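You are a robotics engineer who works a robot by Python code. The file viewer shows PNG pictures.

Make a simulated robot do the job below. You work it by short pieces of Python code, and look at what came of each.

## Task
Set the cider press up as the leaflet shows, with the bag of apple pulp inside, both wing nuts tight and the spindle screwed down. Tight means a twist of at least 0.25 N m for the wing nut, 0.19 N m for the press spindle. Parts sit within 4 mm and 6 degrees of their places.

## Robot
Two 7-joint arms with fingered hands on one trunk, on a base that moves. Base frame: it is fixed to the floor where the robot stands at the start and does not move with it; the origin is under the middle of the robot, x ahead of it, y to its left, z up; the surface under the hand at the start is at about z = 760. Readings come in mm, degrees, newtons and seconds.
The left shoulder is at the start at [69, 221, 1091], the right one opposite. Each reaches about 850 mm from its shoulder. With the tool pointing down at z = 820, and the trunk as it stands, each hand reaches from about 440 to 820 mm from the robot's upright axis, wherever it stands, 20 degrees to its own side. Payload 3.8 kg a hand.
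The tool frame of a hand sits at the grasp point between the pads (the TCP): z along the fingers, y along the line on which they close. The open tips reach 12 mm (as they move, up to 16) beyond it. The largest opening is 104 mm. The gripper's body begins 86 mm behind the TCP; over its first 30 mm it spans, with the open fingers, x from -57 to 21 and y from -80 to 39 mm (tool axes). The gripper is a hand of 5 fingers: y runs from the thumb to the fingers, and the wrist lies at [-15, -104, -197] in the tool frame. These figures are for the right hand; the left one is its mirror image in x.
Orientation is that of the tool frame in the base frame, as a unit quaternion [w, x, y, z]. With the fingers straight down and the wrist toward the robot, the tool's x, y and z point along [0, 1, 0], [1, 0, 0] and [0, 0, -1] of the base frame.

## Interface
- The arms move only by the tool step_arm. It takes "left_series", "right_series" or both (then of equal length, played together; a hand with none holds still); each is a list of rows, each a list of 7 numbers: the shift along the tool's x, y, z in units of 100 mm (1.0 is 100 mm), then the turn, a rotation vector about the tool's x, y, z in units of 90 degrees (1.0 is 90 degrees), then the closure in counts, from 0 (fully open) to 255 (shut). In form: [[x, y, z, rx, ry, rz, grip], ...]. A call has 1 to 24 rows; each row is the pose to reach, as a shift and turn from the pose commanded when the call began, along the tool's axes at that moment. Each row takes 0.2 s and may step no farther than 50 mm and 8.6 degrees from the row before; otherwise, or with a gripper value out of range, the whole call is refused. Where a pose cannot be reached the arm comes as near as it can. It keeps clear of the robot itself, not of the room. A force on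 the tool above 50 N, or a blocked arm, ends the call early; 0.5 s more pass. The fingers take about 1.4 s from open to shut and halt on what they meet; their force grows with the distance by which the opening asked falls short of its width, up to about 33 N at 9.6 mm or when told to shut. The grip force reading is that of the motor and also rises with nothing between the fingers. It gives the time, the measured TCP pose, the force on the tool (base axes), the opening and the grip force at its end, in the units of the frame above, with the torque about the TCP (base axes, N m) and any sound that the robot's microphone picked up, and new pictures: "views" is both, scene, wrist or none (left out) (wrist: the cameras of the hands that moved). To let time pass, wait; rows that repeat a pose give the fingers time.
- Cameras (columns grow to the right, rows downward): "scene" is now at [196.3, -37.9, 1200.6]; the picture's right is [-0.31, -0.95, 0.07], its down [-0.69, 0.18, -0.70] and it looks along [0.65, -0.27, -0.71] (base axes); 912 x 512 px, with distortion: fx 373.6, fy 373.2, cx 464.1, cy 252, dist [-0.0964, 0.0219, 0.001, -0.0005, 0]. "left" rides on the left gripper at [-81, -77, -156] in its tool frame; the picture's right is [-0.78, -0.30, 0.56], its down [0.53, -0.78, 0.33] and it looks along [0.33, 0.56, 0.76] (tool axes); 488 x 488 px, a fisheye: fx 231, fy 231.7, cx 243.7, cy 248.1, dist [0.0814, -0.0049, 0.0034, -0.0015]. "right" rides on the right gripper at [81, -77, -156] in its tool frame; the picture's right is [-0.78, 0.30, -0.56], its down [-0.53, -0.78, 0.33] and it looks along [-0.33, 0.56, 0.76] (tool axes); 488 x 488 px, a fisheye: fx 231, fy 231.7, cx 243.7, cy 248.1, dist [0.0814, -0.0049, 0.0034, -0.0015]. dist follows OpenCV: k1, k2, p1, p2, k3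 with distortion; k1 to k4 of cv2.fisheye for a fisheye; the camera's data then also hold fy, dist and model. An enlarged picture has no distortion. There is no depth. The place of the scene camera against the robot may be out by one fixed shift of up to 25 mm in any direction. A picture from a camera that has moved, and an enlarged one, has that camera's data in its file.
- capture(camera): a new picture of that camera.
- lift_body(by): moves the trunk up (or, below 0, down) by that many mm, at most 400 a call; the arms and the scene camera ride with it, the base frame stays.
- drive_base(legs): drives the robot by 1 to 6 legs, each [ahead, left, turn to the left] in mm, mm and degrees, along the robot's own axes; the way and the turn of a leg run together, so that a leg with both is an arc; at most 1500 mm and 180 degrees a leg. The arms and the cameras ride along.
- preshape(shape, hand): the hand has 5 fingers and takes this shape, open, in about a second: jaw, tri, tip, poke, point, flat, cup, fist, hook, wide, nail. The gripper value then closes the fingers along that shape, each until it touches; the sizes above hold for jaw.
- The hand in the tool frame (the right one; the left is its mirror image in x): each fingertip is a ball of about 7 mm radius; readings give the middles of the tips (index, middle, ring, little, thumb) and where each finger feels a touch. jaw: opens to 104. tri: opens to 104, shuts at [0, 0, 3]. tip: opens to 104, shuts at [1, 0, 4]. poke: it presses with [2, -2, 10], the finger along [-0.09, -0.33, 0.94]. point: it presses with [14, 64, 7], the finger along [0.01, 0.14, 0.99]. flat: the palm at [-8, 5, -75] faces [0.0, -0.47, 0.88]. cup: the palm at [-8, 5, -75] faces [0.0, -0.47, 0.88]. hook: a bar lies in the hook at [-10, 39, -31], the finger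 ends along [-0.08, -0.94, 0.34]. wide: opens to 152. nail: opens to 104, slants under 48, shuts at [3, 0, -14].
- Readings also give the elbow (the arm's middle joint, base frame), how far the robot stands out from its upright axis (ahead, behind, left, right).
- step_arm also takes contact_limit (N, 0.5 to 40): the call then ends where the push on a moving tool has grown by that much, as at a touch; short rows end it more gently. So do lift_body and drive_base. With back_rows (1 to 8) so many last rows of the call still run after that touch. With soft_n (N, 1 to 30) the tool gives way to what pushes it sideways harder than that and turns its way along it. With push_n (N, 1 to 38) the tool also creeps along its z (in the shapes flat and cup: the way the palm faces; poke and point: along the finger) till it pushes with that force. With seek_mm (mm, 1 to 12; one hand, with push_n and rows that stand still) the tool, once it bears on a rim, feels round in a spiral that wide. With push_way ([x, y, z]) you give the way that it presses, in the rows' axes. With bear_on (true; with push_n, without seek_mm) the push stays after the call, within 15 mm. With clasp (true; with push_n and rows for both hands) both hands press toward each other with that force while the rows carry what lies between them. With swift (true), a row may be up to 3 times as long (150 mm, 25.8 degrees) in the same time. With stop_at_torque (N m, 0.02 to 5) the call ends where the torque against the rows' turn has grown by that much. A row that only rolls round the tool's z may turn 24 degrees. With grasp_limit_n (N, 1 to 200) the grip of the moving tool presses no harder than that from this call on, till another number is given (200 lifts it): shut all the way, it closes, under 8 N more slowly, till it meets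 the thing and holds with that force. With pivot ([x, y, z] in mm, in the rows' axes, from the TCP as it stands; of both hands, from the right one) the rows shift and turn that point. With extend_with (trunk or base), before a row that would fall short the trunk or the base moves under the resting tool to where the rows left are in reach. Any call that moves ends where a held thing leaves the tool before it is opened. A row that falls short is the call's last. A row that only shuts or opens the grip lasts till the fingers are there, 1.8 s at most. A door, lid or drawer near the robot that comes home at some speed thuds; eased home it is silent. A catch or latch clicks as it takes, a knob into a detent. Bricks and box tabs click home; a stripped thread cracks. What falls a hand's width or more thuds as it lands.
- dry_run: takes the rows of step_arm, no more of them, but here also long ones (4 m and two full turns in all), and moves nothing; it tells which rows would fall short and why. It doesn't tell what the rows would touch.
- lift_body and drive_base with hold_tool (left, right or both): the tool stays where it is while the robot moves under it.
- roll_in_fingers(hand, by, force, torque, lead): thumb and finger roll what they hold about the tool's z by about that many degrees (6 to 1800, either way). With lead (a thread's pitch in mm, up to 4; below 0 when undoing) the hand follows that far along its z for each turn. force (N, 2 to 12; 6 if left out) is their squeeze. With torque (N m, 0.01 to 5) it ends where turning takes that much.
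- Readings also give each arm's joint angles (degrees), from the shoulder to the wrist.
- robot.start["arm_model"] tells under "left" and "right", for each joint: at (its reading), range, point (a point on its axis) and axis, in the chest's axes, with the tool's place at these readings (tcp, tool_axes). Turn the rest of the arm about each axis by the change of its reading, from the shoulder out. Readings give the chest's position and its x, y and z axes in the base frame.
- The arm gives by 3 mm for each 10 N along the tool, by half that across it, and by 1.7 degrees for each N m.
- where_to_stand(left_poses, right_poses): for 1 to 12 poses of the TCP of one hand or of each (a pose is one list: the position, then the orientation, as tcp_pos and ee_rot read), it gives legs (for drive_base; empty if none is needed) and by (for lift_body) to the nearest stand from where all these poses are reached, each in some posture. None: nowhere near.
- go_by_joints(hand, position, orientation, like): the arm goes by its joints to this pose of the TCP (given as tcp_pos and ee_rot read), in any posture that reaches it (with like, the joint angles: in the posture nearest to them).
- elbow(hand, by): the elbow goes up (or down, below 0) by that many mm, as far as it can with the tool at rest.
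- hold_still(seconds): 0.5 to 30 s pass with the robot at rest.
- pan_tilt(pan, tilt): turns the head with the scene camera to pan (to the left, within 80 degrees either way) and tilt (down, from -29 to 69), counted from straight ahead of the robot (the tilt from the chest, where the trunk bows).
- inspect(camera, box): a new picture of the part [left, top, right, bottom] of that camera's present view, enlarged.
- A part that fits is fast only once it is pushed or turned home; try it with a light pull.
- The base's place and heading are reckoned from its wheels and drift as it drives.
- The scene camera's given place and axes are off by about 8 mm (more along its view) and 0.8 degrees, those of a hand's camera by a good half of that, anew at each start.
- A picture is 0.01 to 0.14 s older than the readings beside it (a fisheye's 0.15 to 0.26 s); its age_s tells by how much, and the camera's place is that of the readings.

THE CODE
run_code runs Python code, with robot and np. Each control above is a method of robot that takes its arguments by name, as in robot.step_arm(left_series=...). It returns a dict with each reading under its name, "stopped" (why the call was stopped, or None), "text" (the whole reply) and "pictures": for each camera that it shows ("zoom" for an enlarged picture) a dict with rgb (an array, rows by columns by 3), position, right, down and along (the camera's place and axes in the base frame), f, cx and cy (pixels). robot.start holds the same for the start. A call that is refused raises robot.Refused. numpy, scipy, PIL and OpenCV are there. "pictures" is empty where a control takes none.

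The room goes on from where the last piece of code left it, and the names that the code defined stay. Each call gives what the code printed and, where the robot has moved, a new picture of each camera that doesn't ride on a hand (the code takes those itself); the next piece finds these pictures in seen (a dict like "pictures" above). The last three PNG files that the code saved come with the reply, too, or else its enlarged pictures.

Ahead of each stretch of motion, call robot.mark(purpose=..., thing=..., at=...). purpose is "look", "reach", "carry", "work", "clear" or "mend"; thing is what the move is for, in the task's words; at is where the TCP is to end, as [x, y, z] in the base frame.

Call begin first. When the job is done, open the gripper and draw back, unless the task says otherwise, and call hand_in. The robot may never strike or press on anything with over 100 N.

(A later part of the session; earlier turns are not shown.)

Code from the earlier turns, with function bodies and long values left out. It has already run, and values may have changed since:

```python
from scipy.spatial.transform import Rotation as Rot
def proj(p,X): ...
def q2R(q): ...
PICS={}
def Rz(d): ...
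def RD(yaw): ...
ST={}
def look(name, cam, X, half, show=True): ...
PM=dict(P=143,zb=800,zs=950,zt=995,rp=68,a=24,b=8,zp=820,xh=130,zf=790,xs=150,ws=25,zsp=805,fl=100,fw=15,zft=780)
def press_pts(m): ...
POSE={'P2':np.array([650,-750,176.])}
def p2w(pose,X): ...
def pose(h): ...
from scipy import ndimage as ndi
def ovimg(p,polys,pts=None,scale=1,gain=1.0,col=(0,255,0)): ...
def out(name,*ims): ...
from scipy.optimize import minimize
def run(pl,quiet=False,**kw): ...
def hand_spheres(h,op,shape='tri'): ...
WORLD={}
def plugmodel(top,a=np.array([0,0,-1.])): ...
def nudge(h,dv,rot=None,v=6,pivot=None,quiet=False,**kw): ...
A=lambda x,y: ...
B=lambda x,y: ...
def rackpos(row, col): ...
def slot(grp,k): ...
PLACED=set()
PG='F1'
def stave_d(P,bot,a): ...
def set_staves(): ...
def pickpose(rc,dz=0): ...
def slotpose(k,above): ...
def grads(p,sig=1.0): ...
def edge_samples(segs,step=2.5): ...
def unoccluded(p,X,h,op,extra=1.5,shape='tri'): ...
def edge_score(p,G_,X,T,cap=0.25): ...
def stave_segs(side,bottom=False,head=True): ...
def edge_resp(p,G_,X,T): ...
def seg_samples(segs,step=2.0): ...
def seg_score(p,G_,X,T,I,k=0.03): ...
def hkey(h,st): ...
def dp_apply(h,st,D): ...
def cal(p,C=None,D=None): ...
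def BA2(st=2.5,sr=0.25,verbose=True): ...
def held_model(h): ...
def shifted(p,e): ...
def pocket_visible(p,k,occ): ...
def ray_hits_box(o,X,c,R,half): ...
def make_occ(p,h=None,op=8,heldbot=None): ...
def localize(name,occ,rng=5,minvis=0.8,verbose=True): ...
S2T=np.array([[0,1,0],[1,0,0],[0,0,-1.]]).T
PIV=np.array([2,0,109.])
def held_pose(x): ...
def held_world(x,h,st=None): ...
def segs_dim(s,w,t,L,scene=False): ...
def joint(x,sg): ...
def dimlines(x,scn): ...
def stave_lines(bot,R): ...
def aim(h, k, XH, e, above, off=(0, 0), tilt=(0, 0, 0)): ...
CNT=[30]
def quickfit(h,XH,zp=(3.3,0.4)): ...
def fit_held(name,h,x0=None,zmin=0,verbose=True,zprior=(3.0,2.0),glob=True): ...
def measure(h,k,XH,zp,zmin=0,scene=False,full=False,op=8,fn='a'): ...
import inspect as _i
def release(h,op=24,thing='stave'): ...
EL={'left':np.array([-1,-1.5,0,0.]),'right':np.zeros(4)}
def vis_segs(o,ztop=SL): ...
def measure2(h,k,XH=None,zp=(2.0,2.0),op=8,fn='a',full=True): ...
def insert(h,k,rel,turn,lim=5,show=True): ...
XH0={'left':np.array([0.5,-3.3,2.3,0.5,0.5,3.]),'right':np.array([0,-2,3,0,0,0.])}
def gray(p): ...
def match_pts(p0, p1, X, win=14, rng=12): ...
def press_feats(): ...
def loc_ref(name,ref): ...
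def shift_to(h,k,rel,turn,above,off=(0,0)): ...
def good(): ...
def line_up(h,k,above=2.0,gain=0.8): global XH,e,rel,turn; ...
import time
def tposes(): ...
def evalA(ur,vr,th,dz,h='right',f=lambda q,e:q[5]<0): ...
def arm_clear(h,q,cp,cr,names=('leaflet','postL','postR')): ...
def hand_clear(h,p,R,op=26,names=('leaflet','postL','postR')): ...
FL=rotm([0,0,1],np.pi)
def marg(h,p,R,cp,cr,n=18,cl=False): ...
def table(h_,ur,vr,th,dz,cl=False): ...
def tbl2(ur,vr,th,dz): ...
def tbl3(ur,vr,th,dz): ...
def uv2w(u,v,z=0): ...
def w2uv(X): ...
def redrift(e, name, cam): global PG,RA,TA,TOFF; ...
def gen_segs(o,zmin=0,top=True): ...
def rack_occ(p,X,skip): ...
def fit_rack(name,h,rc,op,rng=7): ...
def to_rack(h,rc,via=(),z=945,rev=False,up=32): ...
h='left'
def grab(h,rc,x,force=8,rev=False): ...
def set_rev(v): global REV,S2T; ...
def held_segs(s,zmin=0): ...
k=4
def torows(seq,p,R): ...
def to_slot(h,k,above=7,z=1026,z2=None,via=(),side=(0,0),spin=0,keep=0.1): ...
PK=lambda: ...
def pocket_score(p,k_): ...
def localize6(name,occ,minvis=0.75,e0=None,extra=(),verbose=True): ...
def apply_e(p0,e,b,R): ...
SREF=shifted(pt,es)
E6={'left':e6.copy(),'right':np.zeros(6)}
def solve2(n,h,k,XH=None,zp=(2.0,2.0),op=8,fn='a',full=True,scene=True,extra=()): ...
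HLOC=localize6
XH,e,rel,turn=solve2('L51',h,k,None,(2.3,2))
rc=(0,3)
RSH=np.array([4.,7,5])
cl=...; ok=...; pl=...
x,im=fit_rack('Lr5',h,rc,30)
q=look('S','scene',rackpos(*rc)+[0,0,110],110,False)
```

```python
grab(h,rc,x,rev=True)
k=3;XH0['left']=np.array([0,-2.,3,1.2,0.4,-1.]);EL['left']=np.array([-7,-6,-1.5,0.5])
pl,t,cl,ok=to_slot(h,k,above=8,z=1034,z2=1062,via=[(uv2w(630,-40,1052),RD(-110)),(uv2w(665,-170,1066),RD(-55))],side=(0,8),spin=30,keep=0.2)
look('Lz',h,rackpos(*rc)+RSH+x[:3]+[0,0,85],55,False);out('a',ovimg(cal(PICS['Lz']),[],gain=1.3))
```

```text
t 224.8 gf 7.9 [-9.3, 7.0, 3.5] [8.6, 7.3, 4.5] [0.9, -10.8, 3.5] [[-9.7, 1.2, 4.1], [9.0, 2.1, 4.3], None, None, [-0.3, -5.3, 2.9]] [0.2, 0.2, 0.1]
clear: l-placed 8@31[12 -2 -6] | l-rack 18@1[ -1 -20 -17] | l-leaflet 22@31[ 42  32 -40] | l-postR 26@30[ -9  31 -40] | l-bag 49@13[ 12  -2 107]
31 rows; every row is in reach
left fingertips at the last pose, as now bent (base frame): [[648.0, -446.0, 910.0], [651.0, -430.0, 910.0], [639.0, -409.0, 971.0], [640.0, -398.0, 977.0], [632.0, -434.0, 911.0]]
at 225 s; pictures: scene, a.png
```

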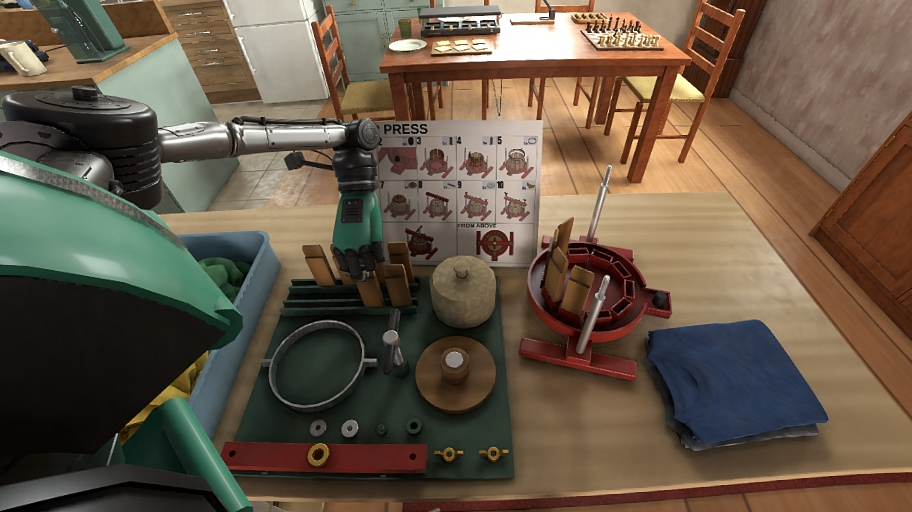

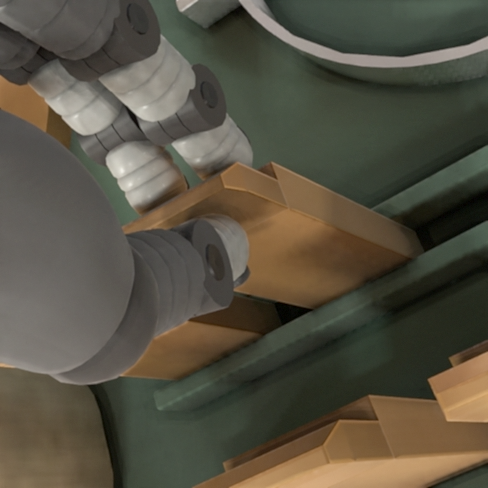

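```python
robot.mark(purpose='carry',thing='stave',at=list(t[0]))
r=run(pl);print(ST['left_fingertips'])
XH,e,rel,turn=measure2(h,k,None,(3,1.5))
```

```text
t=231.7 stopped=None
 left: [ 640.7 -436.1  946.7] yaw -10.4 z[ 0.02 -0.01 -1.  ] F[1.1, -0.3, -0.3] T[0.01, 0.0, 0.01] open 2.0 gf 8.1 q[ 73  33 -80  69  38 -76  83] elb[ 482  -79 1187]
 {'left_touch': [[-8.4, 1.3, 5.0], [10.2, 2.0, 3.8], None, None, [-0.1, -5.0, 2.3]]}
[[-9.5, 5.9, 4.0], [8.5, 6.4, 2.9], [24.8, -5.0, -64.4], [37.4, -5.7, -70.0], [0.9, -10.8, 3.5]]
L53w cam corr [-4.09 -4.44 -1.65  0.17 -0.38  0.71] pockets [0, 1, 2, 8, 9] rms px 0.18
L53t scene corr [-5.78  0.22  5.33  0.38] pts 37 median px 0.45
hand only: rel [ 3.8  -1.23  9.37] held [ 0.95 -3.53  0.53  1.56  0.66  3.24]
>> both: rel [ 2.63 -2.45  5.86] turn [ 0.68 -1.24 -3.83] held [ 2.86 -1.93  4.03  1.81  0.34  2.32] e [-7.65 -5.97 -3.21  0.17] score 1.12 scene pts 129
at 232 s; pictures: scene, a.png
```

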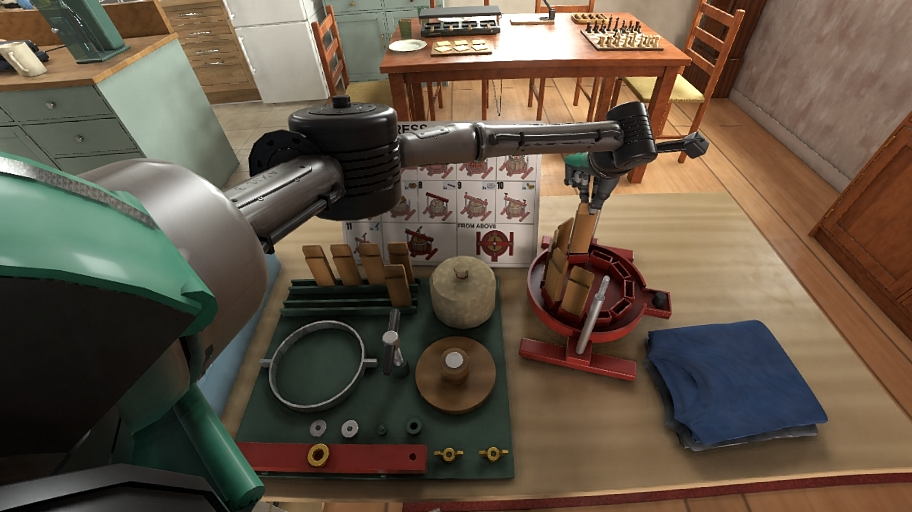

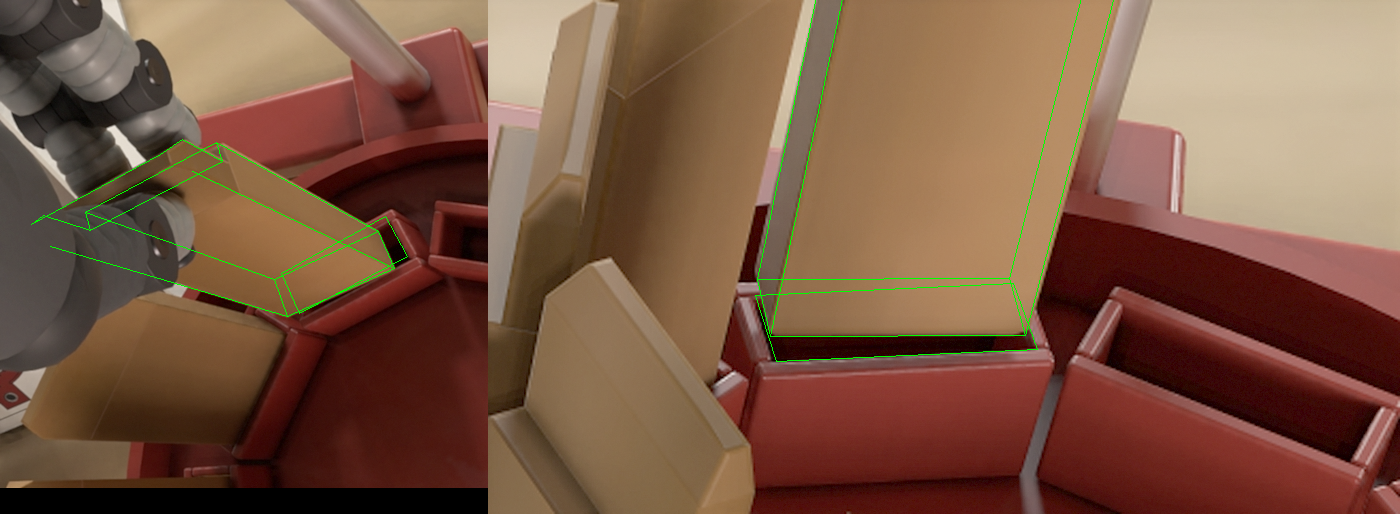

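```python
def good(): return abs(rel[0])<1.6 and abs(rel[1])<1.6 and abs(turn[2])<2.0 and 0.3<rel[2]<4.5
def finish(h,k,tries=2):
    for i in range(tries):
        line_up(h,k,2.4,gain=0.9 if i==0 else 0.8)
        if good(): return insert(h,k,rel,turn)
    print('not lined up');return None
dep=finish(h,k)
```

```text
L54w cam corr [-4.61 -4.5  -1.42 -0.15 -0.28  0.72] pockets [0, 1, 2, 8, 9] rms px 0.16
L54t scene corr [-5.88  0.49  5.7   0.36] pts 37 median px 0.41
hand only: rel [0.64 0.69 4.15] held [ 1.85 -4.04  2.67  1.58  0.71  3.18]
>> both: rel [-0.4  -1.02 -0.99] turn [ 0.77 -1.85 -0.84] held [ 4.24 -1.73  7.8   2.22  0.37  2.57] e [-7.87 -6.08 -2.87 -0.15] score 1.08 scene pts 134
L55w cam corr [-3.24 -5.   -3.34  0.2  -0.17  1.15] pockets [0, 1, 2, 8, 9] rms px 0.16
L55t scene corr [-5.67  0.46  5.43  0.37] pts 37 median px 0.38
hand only: rel [ 2.22  4.23 -0.11] held [ 2.72 -1.44  8.52  2.62 -0.39  3.07]
>> both: rel [ 0.83  1.53 -3.92] turn [ 0.87 -2.8  -0.25] held [ 4.26  0.24 12.28  2.73  0.23  2.33] e [-9.08 -5.53 -5.24  0.2 ] score 0.95 scene pts 138
not lined up
at 233 s; pictures: scene, m.png
```

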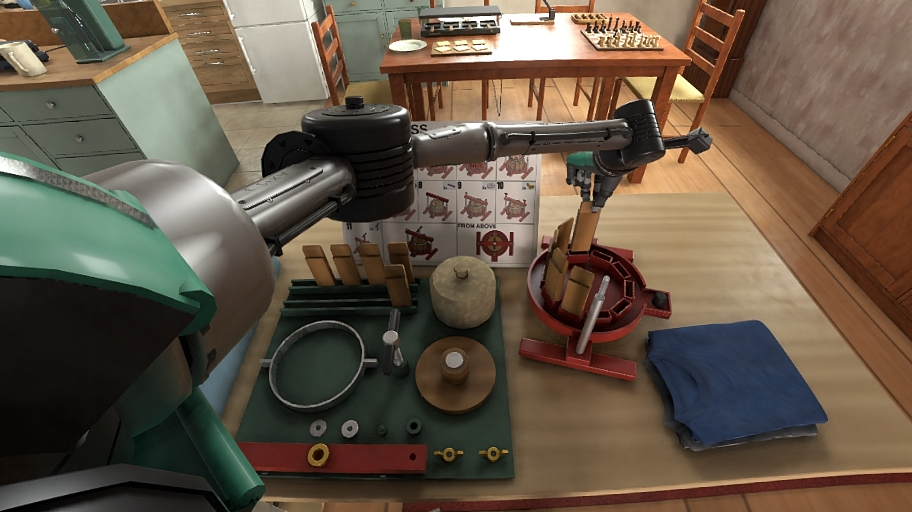

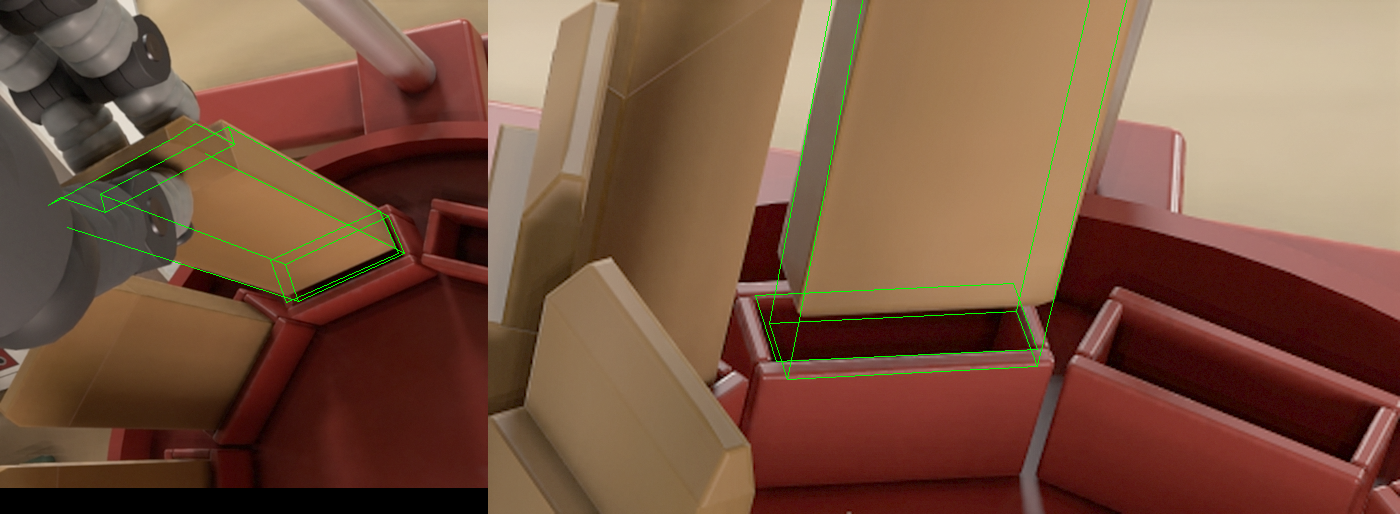

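```python
def ygrads(p,sig):
    a=ndi.gaussian_filter(p['rgb'].astype(np.float32),(0.7,0.7,0));y=np.clip((a[...,1]-a[...,2])/70.,-0.1,0.6)[...,None]*np.ones(3)
    return ndi.gaussian_filter(y,(sig,sig,0),order=(0,1,0))*2,ndi.gaussian_filter(y,(sig,sig,0),order=(1,0,0))*2
src=_i.getsource(solve2)
src=src.replace("    def ps_(x):","    Gy={sg:ygrads(ps,sg*1.8) for sg in(1.0,2.0)};bo=Ps[:,2]<0.1\n    def ps_(x):")
src=src.replace("(ws*seg_score(ps,Gs[sg],bb+Ps@RR.T,Ts@RR.T,Is,0.018/sg**.7) if len(Ps)>10 else 0)","sum(ws*0.55*seg_score(ps,G_[sg],bb+Ps[m]@RR.T,Ts[m]@RR.T,Is[m],kk/sg**.7) for G_,m,kk in((Gs,~bo,0.018),(Gy,bo,0.05)) if m.sum()>5)")
src=src.replace("np.arange(-6,6.1,0.75)","np.arange(-7,7.1,0.75)")
open('solve2_src.py','w').write(src);exec(src);SOLVE2=src
for n in('L53','L54','L55'): XH,e,rel,turn=solve2(n,h,k,None,(3.5,1.5),fn='m'+n)
```

```text
L53w cam corr [-4.3  -4.32 -1.61  0.2  -0.41  0.67] pockets [0, 1, 2, 8, 9] rms px 0.17
L53t scene corr [-5.78  0.22  5.33  0.38] pts 37 median px 0.45
hand only: rel [ 3.79 -1.31  9.16] held [ 1.07 -3.4   0.81  1.59  0.64  3.22]
>> both: rel [ 2.66 -2.47  6.14] turn [ 0.69 -1.14 -3.68] held [ 2.83 -2.01  3.83  1.75  0.35  2.19] e [-7.7  -5.94 -3.13  0.2 ] score 1.09 scene pts 129
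L54w cam corr [-4.45 -4.34 -1.46 -0.13 -0.31  0.76] pockets [0, 1, 2, 8, 9] rms px 0.17
L54t scene corr [-5.88  0.49  5.7   0.36] pts 37 median px 0.41
hand only: rel [1.11 0.99 5.75] held [ 1.21 -4.65  0.94  1.5   0.86  3.62]
>> both: rel [-0.4  -1.33  2.98] turn [ 0.11 -1.17 -0.51] held [ 3.15 -3.07  3.69  1.5   1.06  2.28] e [-7.87 -6.02 -2.99 -0.13] score 1.01 scene pts 131
L55w cam corr [-3.2  -5.17 -3.46  0.2  -0.13  1.16] pockets [0, 1, 2, 8, 9] rms px 0.15
L55t scene corr [-5.67  0.46  5.43  0.37] pts 37 median px 0.38
hand only: rel [3.52 5.45 5.77] held [ 1.96 -1.43  2.63  3.33 -0.7   3.91]
>> both: rel [2.83 4.71 1.99] turn [ 2.26 -3.73 -1.31] held [ 3.64  0.01  6.44  3.69 -1.18  3.39] e [-8.94 -5.5  -5.29  0.2 ] score 0.84 scene pts 131
at 233 s; pictures: mL53.png, mL54.png, mL55.png
```

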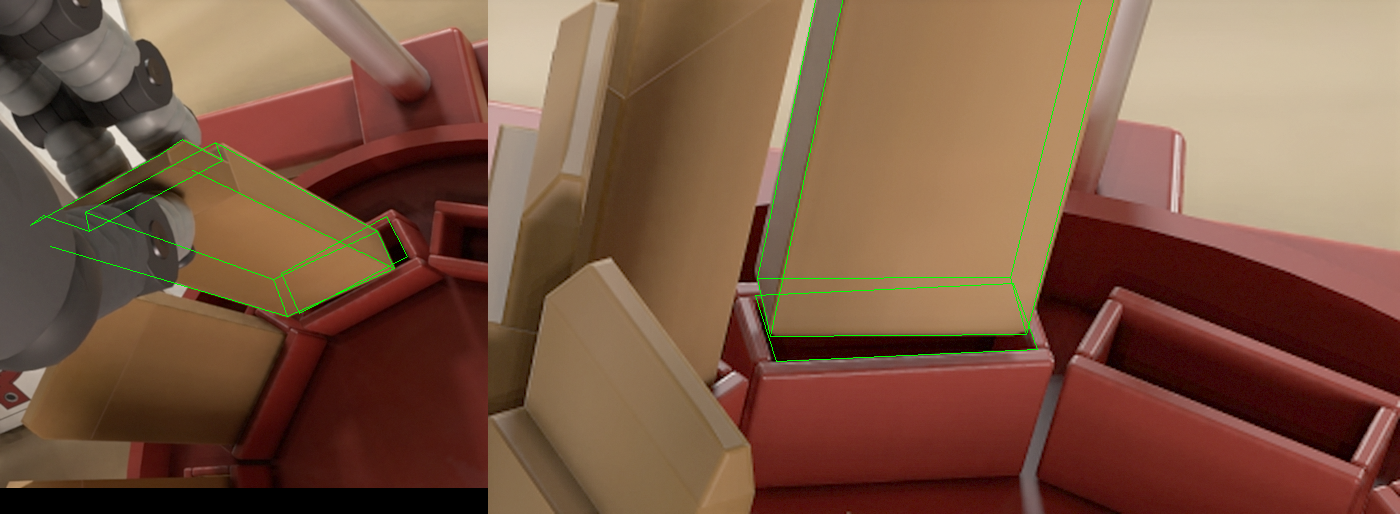

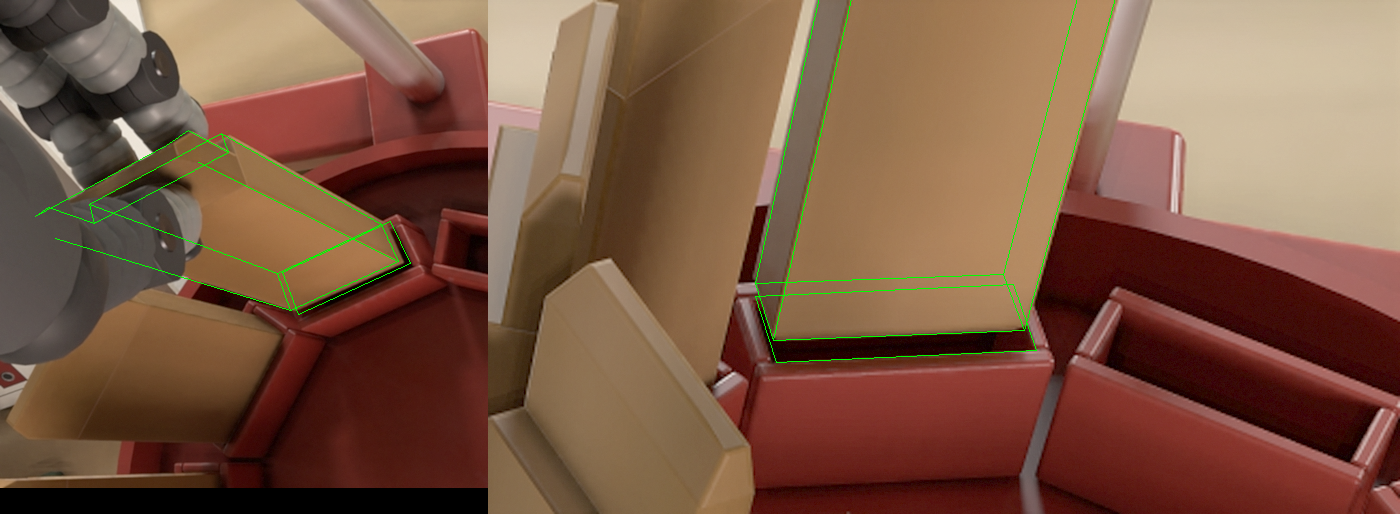

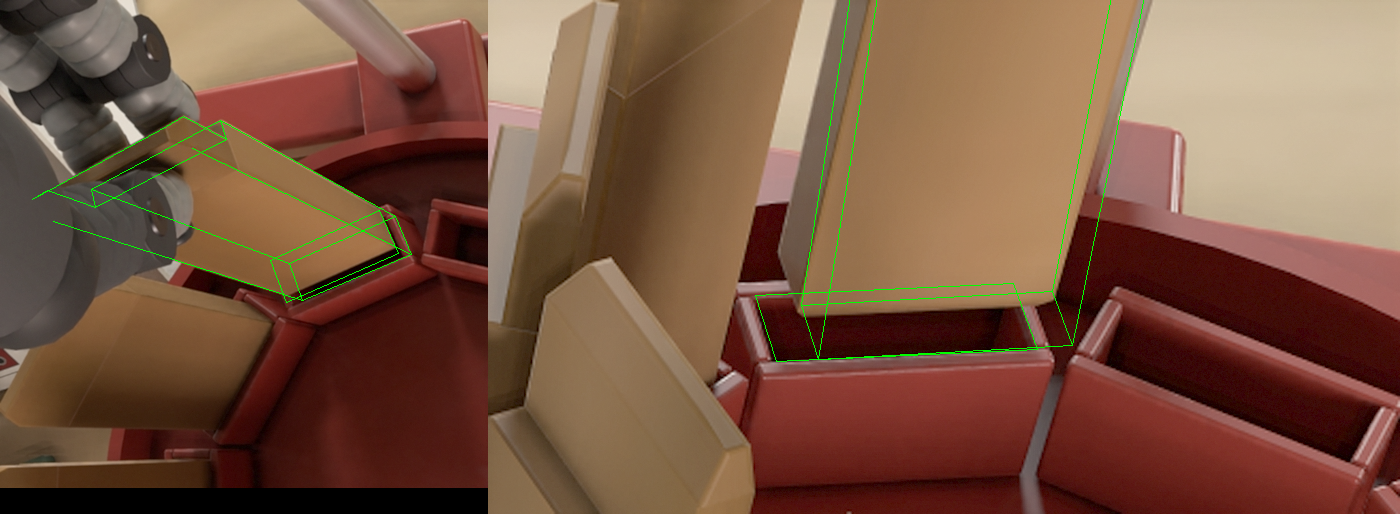

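```python
class View:
    def __init__(s,p,P,T,I,scale=1.0,k=0.03):
        s.p=p;s.k=k;bo=P[:,2]<0.1;s.parts=[];n=len(set(I))
        for m,fn_,kk,wt in((~bo,grads,k,1.0),(bo,ygrads,0.08/scale,1.5)):
            if m.sum()>3: s.parts.append((P[m],T[m],I[m],{sg:fn_(p,sg*scale) for sg in(1.0,2.0,3.5)},kk,wt*len(set(I[m]))/max(n,1)))
    def __call__(s,b,R,sg): return sum(w*seg_score(s.p,G_[sg],b+P@R.T,T@R.T,I,kk/sg**.8) for P,T,I,G_,kk,w in s.parts)
def NM(f,x,steps,st): return minimize(f,x,method='Nelder-Mead',options=dict(initial_simplex=np.r_[[x],x+st*np.diag(steps)],xatol=.02,fatol=3e-5,maxfev=500))
def fit_held(name,h,x0=None,zmin=0,verbose=True,zprior=(3.0,2.0),glob=True):
    p=cal(PICS[name]);st=p['st'];s=-1 if h=='left' else 1
    P,T,I=seg_samples(held_segs(s,zmin),2.5);xi=np.array([0,-2,zprior[0],0,0,0.]) if x0 is None else np.array(x0,float)
    b,R=held_world(xi,h,st);ok=unoccluded(p,b+P@R.T,h,4,0.5)|(P[:,2]<55);V=View(p,P[ok],T[ok],I[ok])
    sc=lambda x,sg:V(*held_world(x,h,st),sg)-4e-3*((x[2]-zprior[0])/zprior[1])**2
    def refine(x,lv):
        for sg,st_ in lv: r=NM(lambda x:-sc(x,sg),x,[1,1,.5,1,1,3],st_);x=r.x
        return r.fun,x
    LV=((3.5,1.0),(2.0,0.5),(1.0,0.25));res=[refine(xi,LV[1:]),refine(xi,LV)]
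    if glob:
        L=sorted([(sc(np.r_[dx,dy,zprior[0],a,b_,c],3.5),dx,dy,a,b_,c) for a in np.arange(-6,6.1,1.5) for b_ in np.arange(-3,3.1,1.5) for c in(-6,0,6) for dx in xi[0]+np.array([-2.5,0,2.5]) for dy in xi[1]+np.array([-2,0,2])],reverse=True)
        res+=[refine(np.r_[l[1:3],zprior[0],l[3:]],LV) for l in L[:3]]
    f,x=min(res,key=lambda a:a[0])
    for dx,dy in((0,2),(0,-2),(2,0),(-2,0)): res.append(refine(x+[dx,dy,0,np.degrees(dy/109),-np.degrees(dx/109),0],LV[1:]))
    f,x=min(res,key=lambda a:a[0])
    if verbose: print('held',x,'score %.3f'%-f)
    return x
def solve2(n,h,k,XH=None,zp=(2.0,2.0),op=8,fn='a',full=True,scene=True):
    c,y=slot(PG,k);st=PICS[n+'h']['st'];p0=cal(PICS[n+'w'])
    XH=fit_held(n+'h',h,XH,0,zprior=zp,glob=full or XH is None,verbose=False);b,Rs=held_world(XH,h,st)
    e6=HLOC(n+'w',make_occ(p0,h,op,(b,Rs)),e0=E6[h]*[1,1,1,0,0,0]);E6[h]=e6
    b1,R1=apply_e(p0,e6,b,Rs);Q=R1@Rs.T
    ph=shifted(cal(PICS[n+'h']),e6);ps=shifted(cal(PICS[n+'s']),loc_ref(n+'t',SREF))
    print('hand only: rel',(b1-c)@Rz(y),'held',XH)
    P,T,I=seg_samples(held_segs(-1 if h=='left' else 1,0),2.5);ok=unoccluded(cal(PICS[n+'h']),b+P@Rs.T,h,4,0.5)|(P[:,2]<55);ok&=make_occ(ph)(b1+P@R1.T);Vh=View(ph,P[ok],T[ok],I[ok])
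    P,T,I=seg_samples(vis_segs((ps['position']-b1)@R1,60),1.5);X=b1+P@R1.T;uv=proj(ps,X)
    ok=make_occ(ps,h,op)(X)&(uv[:,0]>25)&(uv[:,0]<887)&(uv[:,1]>25)&(uv[:,1]<487)&scene;Vs=View(ps,P[ok],T[ok],I[ok],1.8,0.018);ws=0.6*min(1,ok.sum()/70)
    def ps_(x): return b1+x[:3],Rot.from_rotvec(np.radians(x[3:])).as_matrix()@R1
    sc=lambda x,sg:Vh(*ps_(x),sg)+ws*Vs(*ps_(x),sg)-4e-3*((XH[2]-x[2]-zp[0])/zp[1])**2
    ray_=(b1-ph['position']);ray_/=np.linalg.norm(ray_)
    L=sorted([(sc(np.r_[ray_*a+[dx,dy,0],0,0,0],2.0),a,dx,dy) for a in np.arange(-6,6.1,0.75) for dx in(-.8,0,.8) for dy in(-.8,0,.8)],reverse=True);res=[]
    for l in L[:4]:
        x=np.r_[ray_*l[1]+[l[2],l[3],0],0,0,0]
        for sg,st_ in((2.0,0.5),(1.0,0.25)): r=NM(lambda x:-sc(x,sg),x,[1,1,1.5,.7,.7,2],st_);x=r.x
        res.append((r.fun,x))
    f,x=min(res,key=lambda a:a[0]);bb,RR=ps_(x)
    rel=(bb-c)@Rz(y);turn=np.degrees(Rot.from_matrix(Rz(y).T@RR).as_rotvec())
    p=np.array(st[h+'_tcp_pos']);R=q2R(st[h+'_ee_rot']);Rt=R.T@Q.T@RR;bt=R.T@(b+Q.T@(bb-b1)-p)
    XH=np.r_[bt+Rt@PIV,np.degrees(Rot.from_matrix(Rt@S2T.T).as_rotvec())];e=np.r_[b1-b,e6[3]]
    print('>> both: rel',rel,'turn',turn,'held',XH,'e',e,'scores %.2f %.2f'%(Vh(bb,RR,1.0),Vs(bb,RR,1.0)),'scene pts',ok.sum())
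    pk=[p2w(POSE[PG],Rz(36*k)@np.array([PM['rp']+i*6.6,j*18.6,PM['zp']]))[None] for i,j in((1,1),(1,-1),(-1,-1),(-1,1),(1,1))];pk=[np.concatenate(pk)]
    out(fn,ovimg(ph,stave_lines(bb,RR)+pk,gain=1.3),ovimg(ps,stave_lines(bb,RR)+pk,gain=1.6));return XH,e,rel,turn
for n in('L53','L54','L55'): XH,e,rel,turn=solve2(n,h,k,None,(3.5,1.5),fn='m')
```

```text
L53w cam corr [-4.19 -4.37 -1.61  0.21 -0.4   0.69] pockets [0, 1, 2, 8, 9] rms px 0.17
L53t scene corr [-5.78  0.22  5.33  0.38] pts 37 median px 0.45
hand only: rel [ 3.39 -1.74  7.98] held [ 1.52 -2.83  1.98  1.71  0.63  3.12]
>> both: rel [ 2.68 -2.46  6.18] turn [ 0.68 -1.17 -3.77] held [ 2.79 -2.02  3.78  1.77  0.36  2.3 ] e [-7.69 -5.93 -3.15  0.21] scores 0.69 0.80 scene pts 130
L54w cam corr [-4.08 -4.42 -1.41 -0.12 -0.29  0.82] pockets [0, 1, 2, 8, 9] rms px 0.15
L54t scene corr [-5.88  0.49  5.7   0.36] pts 37 median px 0.41
hand only: rel [0.68 0.49 4.53] held [ 1.61 -4.22  2.14  1.5   0.89  3.39]
>> both: rel [-0.52 -1.26  2.87] turn [ 0.13 -1.23 -1.01] held [ 3.1  -2.98  3.78  1.49  1.02  2.79] e [-7.85 -5.98 -3.02 -0.12] scores 0.59 0.80 scene pts 132
L55w cam corr [-3.22 -4.85 -3.23  0.19 -0.2   1.15] pockets [0, 1, 2, 8, 9] rms px 0.17
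L55t scene corr [-5.67  0.46  5.43  0.37] pts 37 median px 0.38
hand only: rel [0.43 2.34 6.06] held [ 2.04 -1.47  2.35  1.67  0.9   3.27]
>> both: rel [0.16 1.41 8.05] turn [ 0.67 -2.49 -0.69] held [3.71 0.28 0.36 2.42 0.47 2.77] e [-8.95 -5.52 -5.22  0.19] scores 0.59 0.81 scene pts 128
at 233 s; pictures: m.png
```

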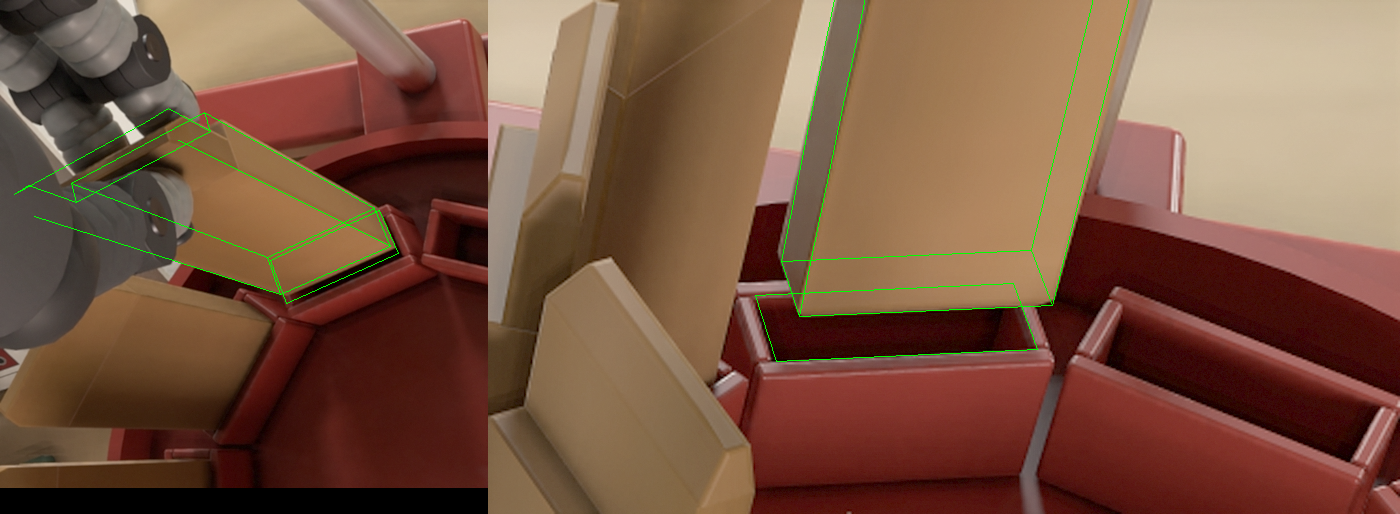

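```python
print([(n,PICS[n].get('age_s')) for n in('L55h','L55w','L55s')],PICS['L55h']['position'],PICS['L55w']['position'])
def measure2(h,k,XH=None,zp=(2.0,2.0),op=8,fn='a',full=True,scene=True):
    time.sleep(0.35)
    CNT[0]+=1;n=h[0].upper()+str(CNT[0]);p,R=pose(h);c,y=slot(PG,k)
    b,Rs=held_world(XH if XH is not None else np.array([0,-2,3,0,0,0.]),h)
    look(n+'s','scene',c+[0,0,18],62,False);look(n+'t','scene',[*POSE[PG][:2],824],150,False)
    look(n+'w',h,[*POSE[PG][:2],824],122,False);look(n+'h',h,b+Rs[:,2]*58,56,False)
    return solve2(n,h,k,XH,zp,op,fn,full,scene)
XH,e,rel,turn=measure2(h,k,None,(3.5,1.5))
print(PICS['L56h']['position'],PICS['L56w']['position'],pose(h)[0])
```

```text
[('L55h', 0.179), ('L55w', 0.179), ('L55s', 0.088)] [ 555.4 -510.3 1102.3] [ 555.4 -510.3 1102.3]
L56w cam corr [-3.17 -4.82 -3.13  0.19 -0.21  1.16] pockets [0, 1, 2, 8, 9] rms px 0.16
L56t scene corr [-5.67  0.48  5.45  0.37] pts 38 median px 0.40
hand only: rel [0.56 2.53 6.79] held [ 1.92 -1.61  1.71  1.68  0.87  3.31]
>> both: rel [-0.7   1.42  7.34] turn [ 0.02 -1.14 -0.7 ] held [ 2.56 -1.5   1.13  1.06  1.1   2.79] e [-8.93 -5.53 -5.13  0.19] scores 0.58 0.83 scene pts 126
[ 555.4 -510.3 1102.3] [ 555.4 -510.3 1102.3] [ 643.2 -441.4  947.2]
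at 233 s; pictures: a.png
```

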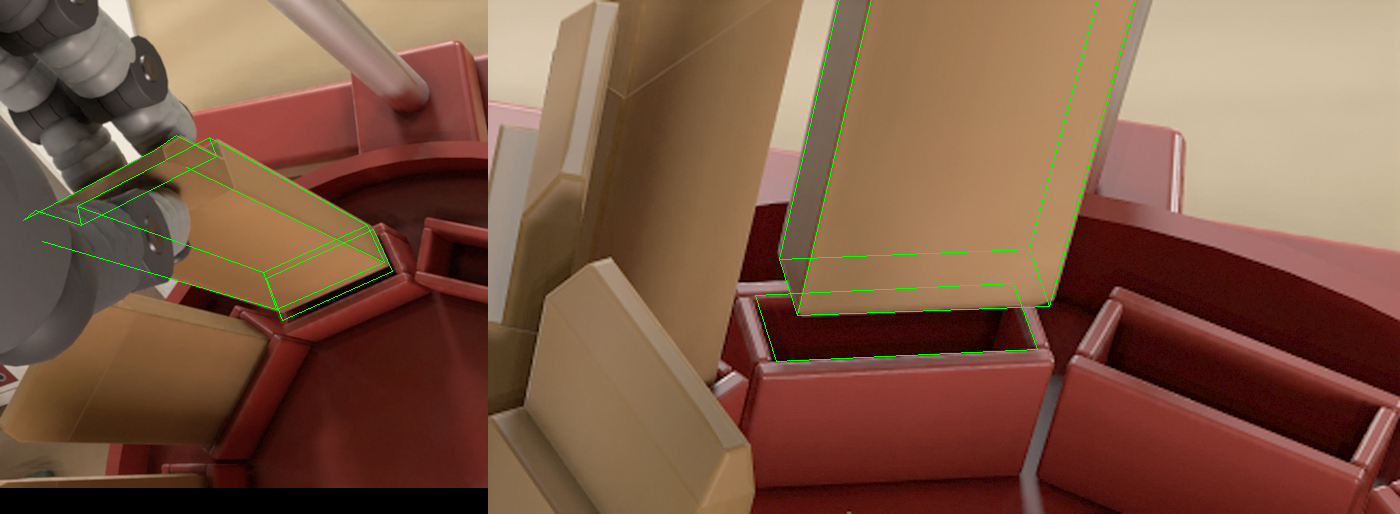

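```python
dep=insert(h,k,np.array([-0.2,1.6,7.0]),np.array([0.2,-1.3,-0.7]))
```

```text
t=236.0 stopped=stopped in row 10 (left hand): the force on the tool changed by as much as was asked; the commanded pose now lies on the row's line, as far along as the tool got
 left: [ 642.  -439.7  917.7] yaw -6.8 z[ 0.01 -0.01 -1.  ] F[-0.8, 0.7, -0.6] T[0.02, 0.0, -0.01] open 1.6 gf 7.8 q[ 71  29 -80  63  35 -75  86] elb[ 478  -88 1171]
 {'left_touch': [[-7.7, 1.7, 4.0], [10.6, 2.0, 2.8], None, None, [0.4, -5.8, 3.2]]}
depth 22.5
at 236 s; pictures: scene, a.png
```

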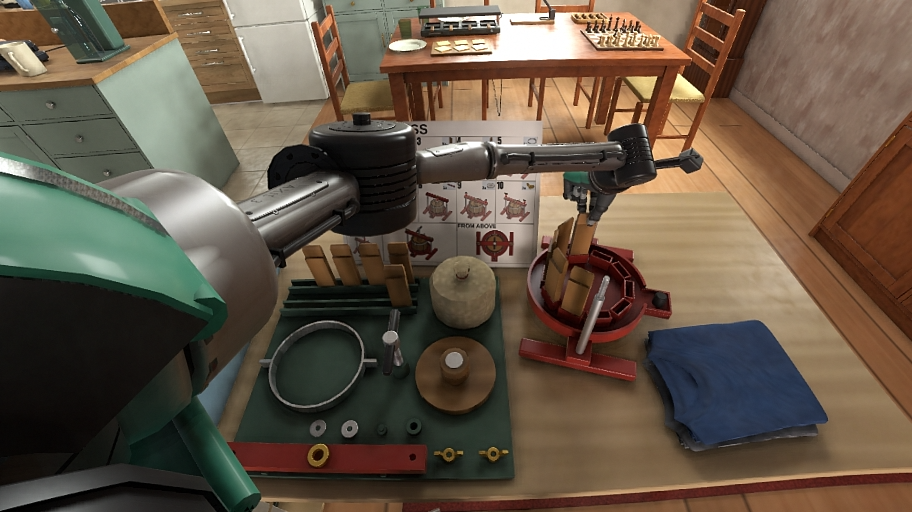

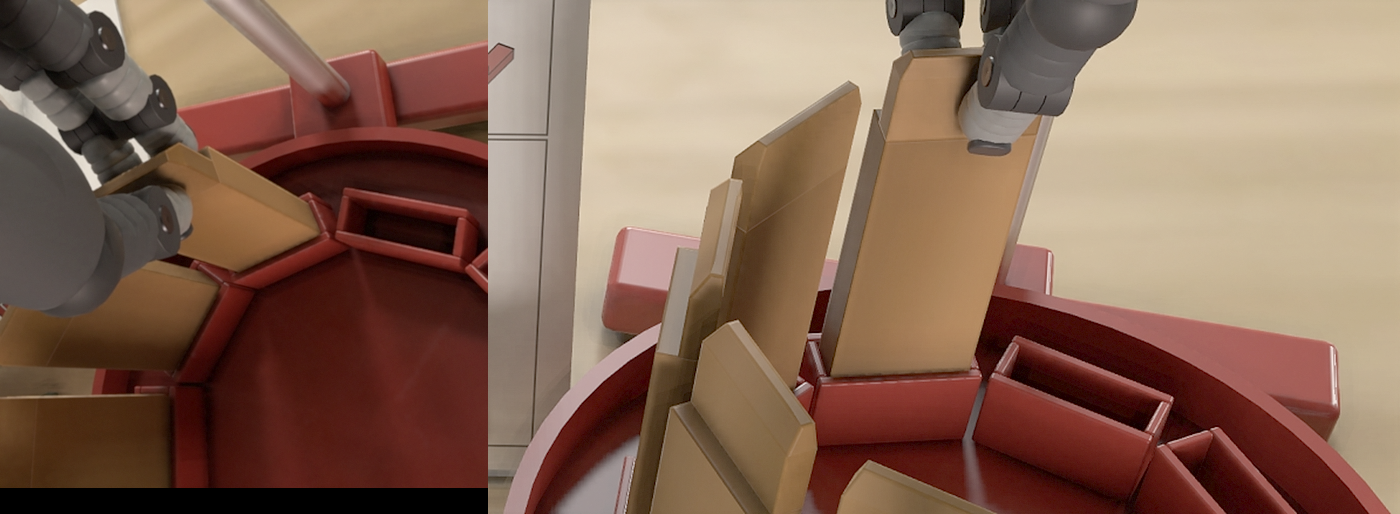

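```python
PLACED.add(k);set_staves();EL[h]=e.copy()
rc=(0,4);RSH=np.array([7.,9,6])
release(h)
pl,pp,cl,ok=to_rack(h,rc,via=[(uv2w(680,-235,990),RD(-35)),(uv2w(640,-110,990),RD(-95)),(uv2w(620,0,972),RD(-150))],z=948,rev=True)
assert ok and cl>-6
robot.mark(purpose='reach',thing='stave',at=list(pickpose(rc)[0]))
r=run(pl)
look('Lr6',h,rackpos(*rc)+RSH+[0,0,95],55,False)
x,im=fit_rack('Lr6',h,rc,30)
q=look('S','scene',rackpos(*rc)+[0,0,110],110,False)
out('a',im,ovimg(q,[],gain=1.4))
```

```text
clear: l-placed -0@1[ -1 -20   3] | l-rack 18@27[ -1 -22   3] | l-postR 24@1[ -9  36 -40] | l-leaflet 24@1[ 42  32 -40] | l-spindle 59@27[ 9 27 -6]
28 rows; every row is in reach
left fingertips at the last pose, as now bent (base frame): [[598.0, -60.0, 878.0], [595.0, -78.0, 879.0], [617.0, -98.0, 939.0], [616.0, -110.0, 945.0], [635.0, -76.0, 880.0]]
t=244.1 stopped=None
 left: [614.  -71.8 922.3] yaw 169.7 z[ 0.  0. -1.] F[-0.6, 0.1, 0.0] T[0.01, 0.0, 0.0] open 27.6 gf 0.1 q[  61   73  -75   75  109 -102 -139] elb[ 499  124 1216]
rack fit [ 1.16  1.39  4.43 -0.52] score 0.682 (coarse 0.716, median 0.343) 126
at 244 s; pictures: scene, a.png
```

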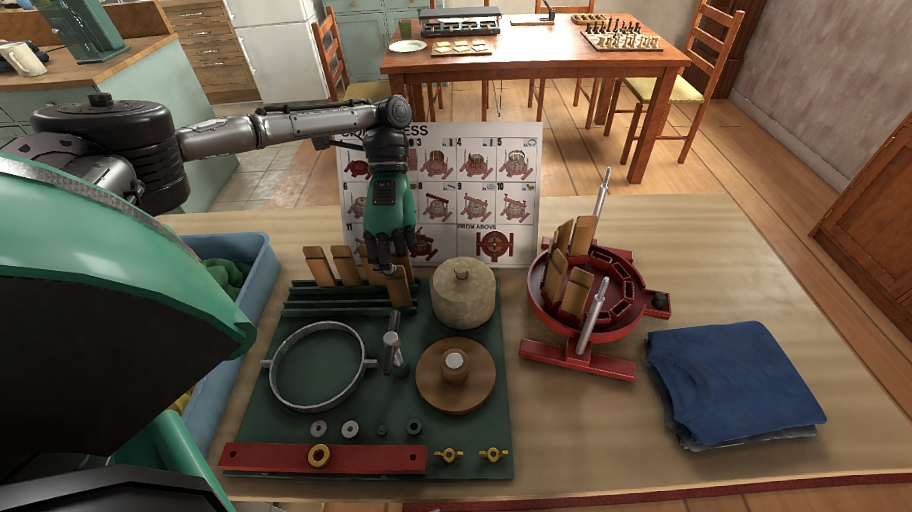

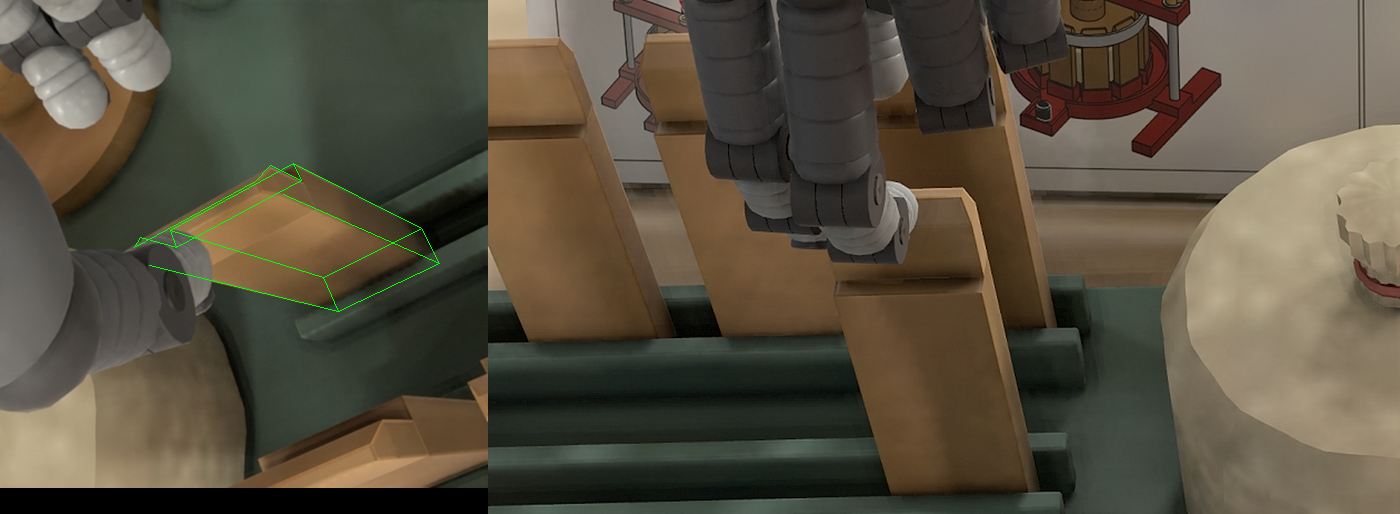

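```python
grab(h,rc,np.array([0.3,0.7,1.8,0]),rev=True)
k=2;XH0['left']=np.array([1.2,-2.2,3,1.5,0.5,1.]);EL['left']=np.array([-8,-5,-3,0.2])
pl,t,cl,ok=to_slot(h,k,above=8,z=1034,z2=1062,via=[(uv2w(632,-100,1056),RD(-118)),(uv2w(660,-230,1068),RD(-75))],side=(12,8),spin=30,keep=0.2)
p_,R_=slotpose(k,-26);S=hand_spheres(h,8);P=p_+S[:,:3]@(R_@FL).T;dd=WORLD['postR'](P)-S[:,3];print(dd.min(),S[dd.argmin()])
assert ok
robot.mark(purpose='carry',thing='stave',at=list(t[0]))
r=run(pl);print(ST['left_fingertips'])
XH,e,rel,turn=measure2(h,k,None,(3,1.5))
q=look('S','scene',p2w(POSE[PG],press_pts(PM)['shR'])+[-20,0,10],110,False);out('b',ovimg(q,[],gain=1.4),ovimg(look('t','right',p2w(POSE[PG],press_pts(PM)['shR'])+[-20,0,10],110,False),[],gain=1.4))
```

```text
t 246.8 gf 7.8 [-9.3, 5.5, 5.0] [9.4, 6.9, 4.1] [-0.1, -11.3, 2.5] [[-8.9, 2.1, 5.0], [8.7, 1.9, 3.7], None, None, [-0.2, -4.9, 3.0]] [-0.5, 0.3, 0.4]
clear: l-placed 5@26[12 -2 -6] | l-postR 6@26[ 26  32 -40] | l-rack 21@1[ -1 -20 -17] | l-bag 32@1[ 12  -2 107] | l-leaflet 34@1[  15 -104 -197]
26 rows; every row is in reach
left fingertips at the last pose, as now bent (base frame): [[617.0, -492.0, 908.0], [630.0, -479.0, 909.0], [630.0, -457.0, 973.0], [638.0, -449.0, 979.0], [611.0, -473.0, 910.0]]
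7.159878042629732 [ 42.  32. -40.   9.]
t=254.1 stopped=None
 left: [ 614.2 -480.1  944.7] yaw -44.2 z[ 0.01 -0.02 -1.  ] F[0.1, -0.2, -0.5] T[0.02, -0.01, -0.01] open 1.8 gf 7.9 q[ 75  35 -84  69  49 -54  53] elb[ 492  -72 1197]
 {'left_touch': [[-7.9, 1.3, 4.2], [10.2, 1.5, 2.8], None, None, [-0.1, -5.4, 2.9]]}
[[-7.3, 5.9, 4.4], [9.6, 8.5, 4.1], [25.1, -5.1, -65.4], [36.8, -6.4, -70.4], [-0.1, -11.3, 2.5]]
L57w cam corr [-4.03 -5.74 -1.68  0.   -0.01  0.82] pockets [0, 1, 8, 9] rms px 0.18
L57t scene corr [-5.92  0.55  5.94  0.37] pts 31 median px 0.58
hand only: rel [7.54 4.54 4.99] held [ 1.12 -2.21  2.85  3.31  0.67  4.27]
>> both: rel [7.13 3.89 4.01] turn [ 0.09 -2.29 -3.57] held [ 1.4  -1.83  3.83  3.3   0.88  4.07] e [-7.96 -5.76 -3.28  0.  ] scores 0.69 0.74 scene pts 139
at 254 s; pictures: scene, a.png, b.png
```

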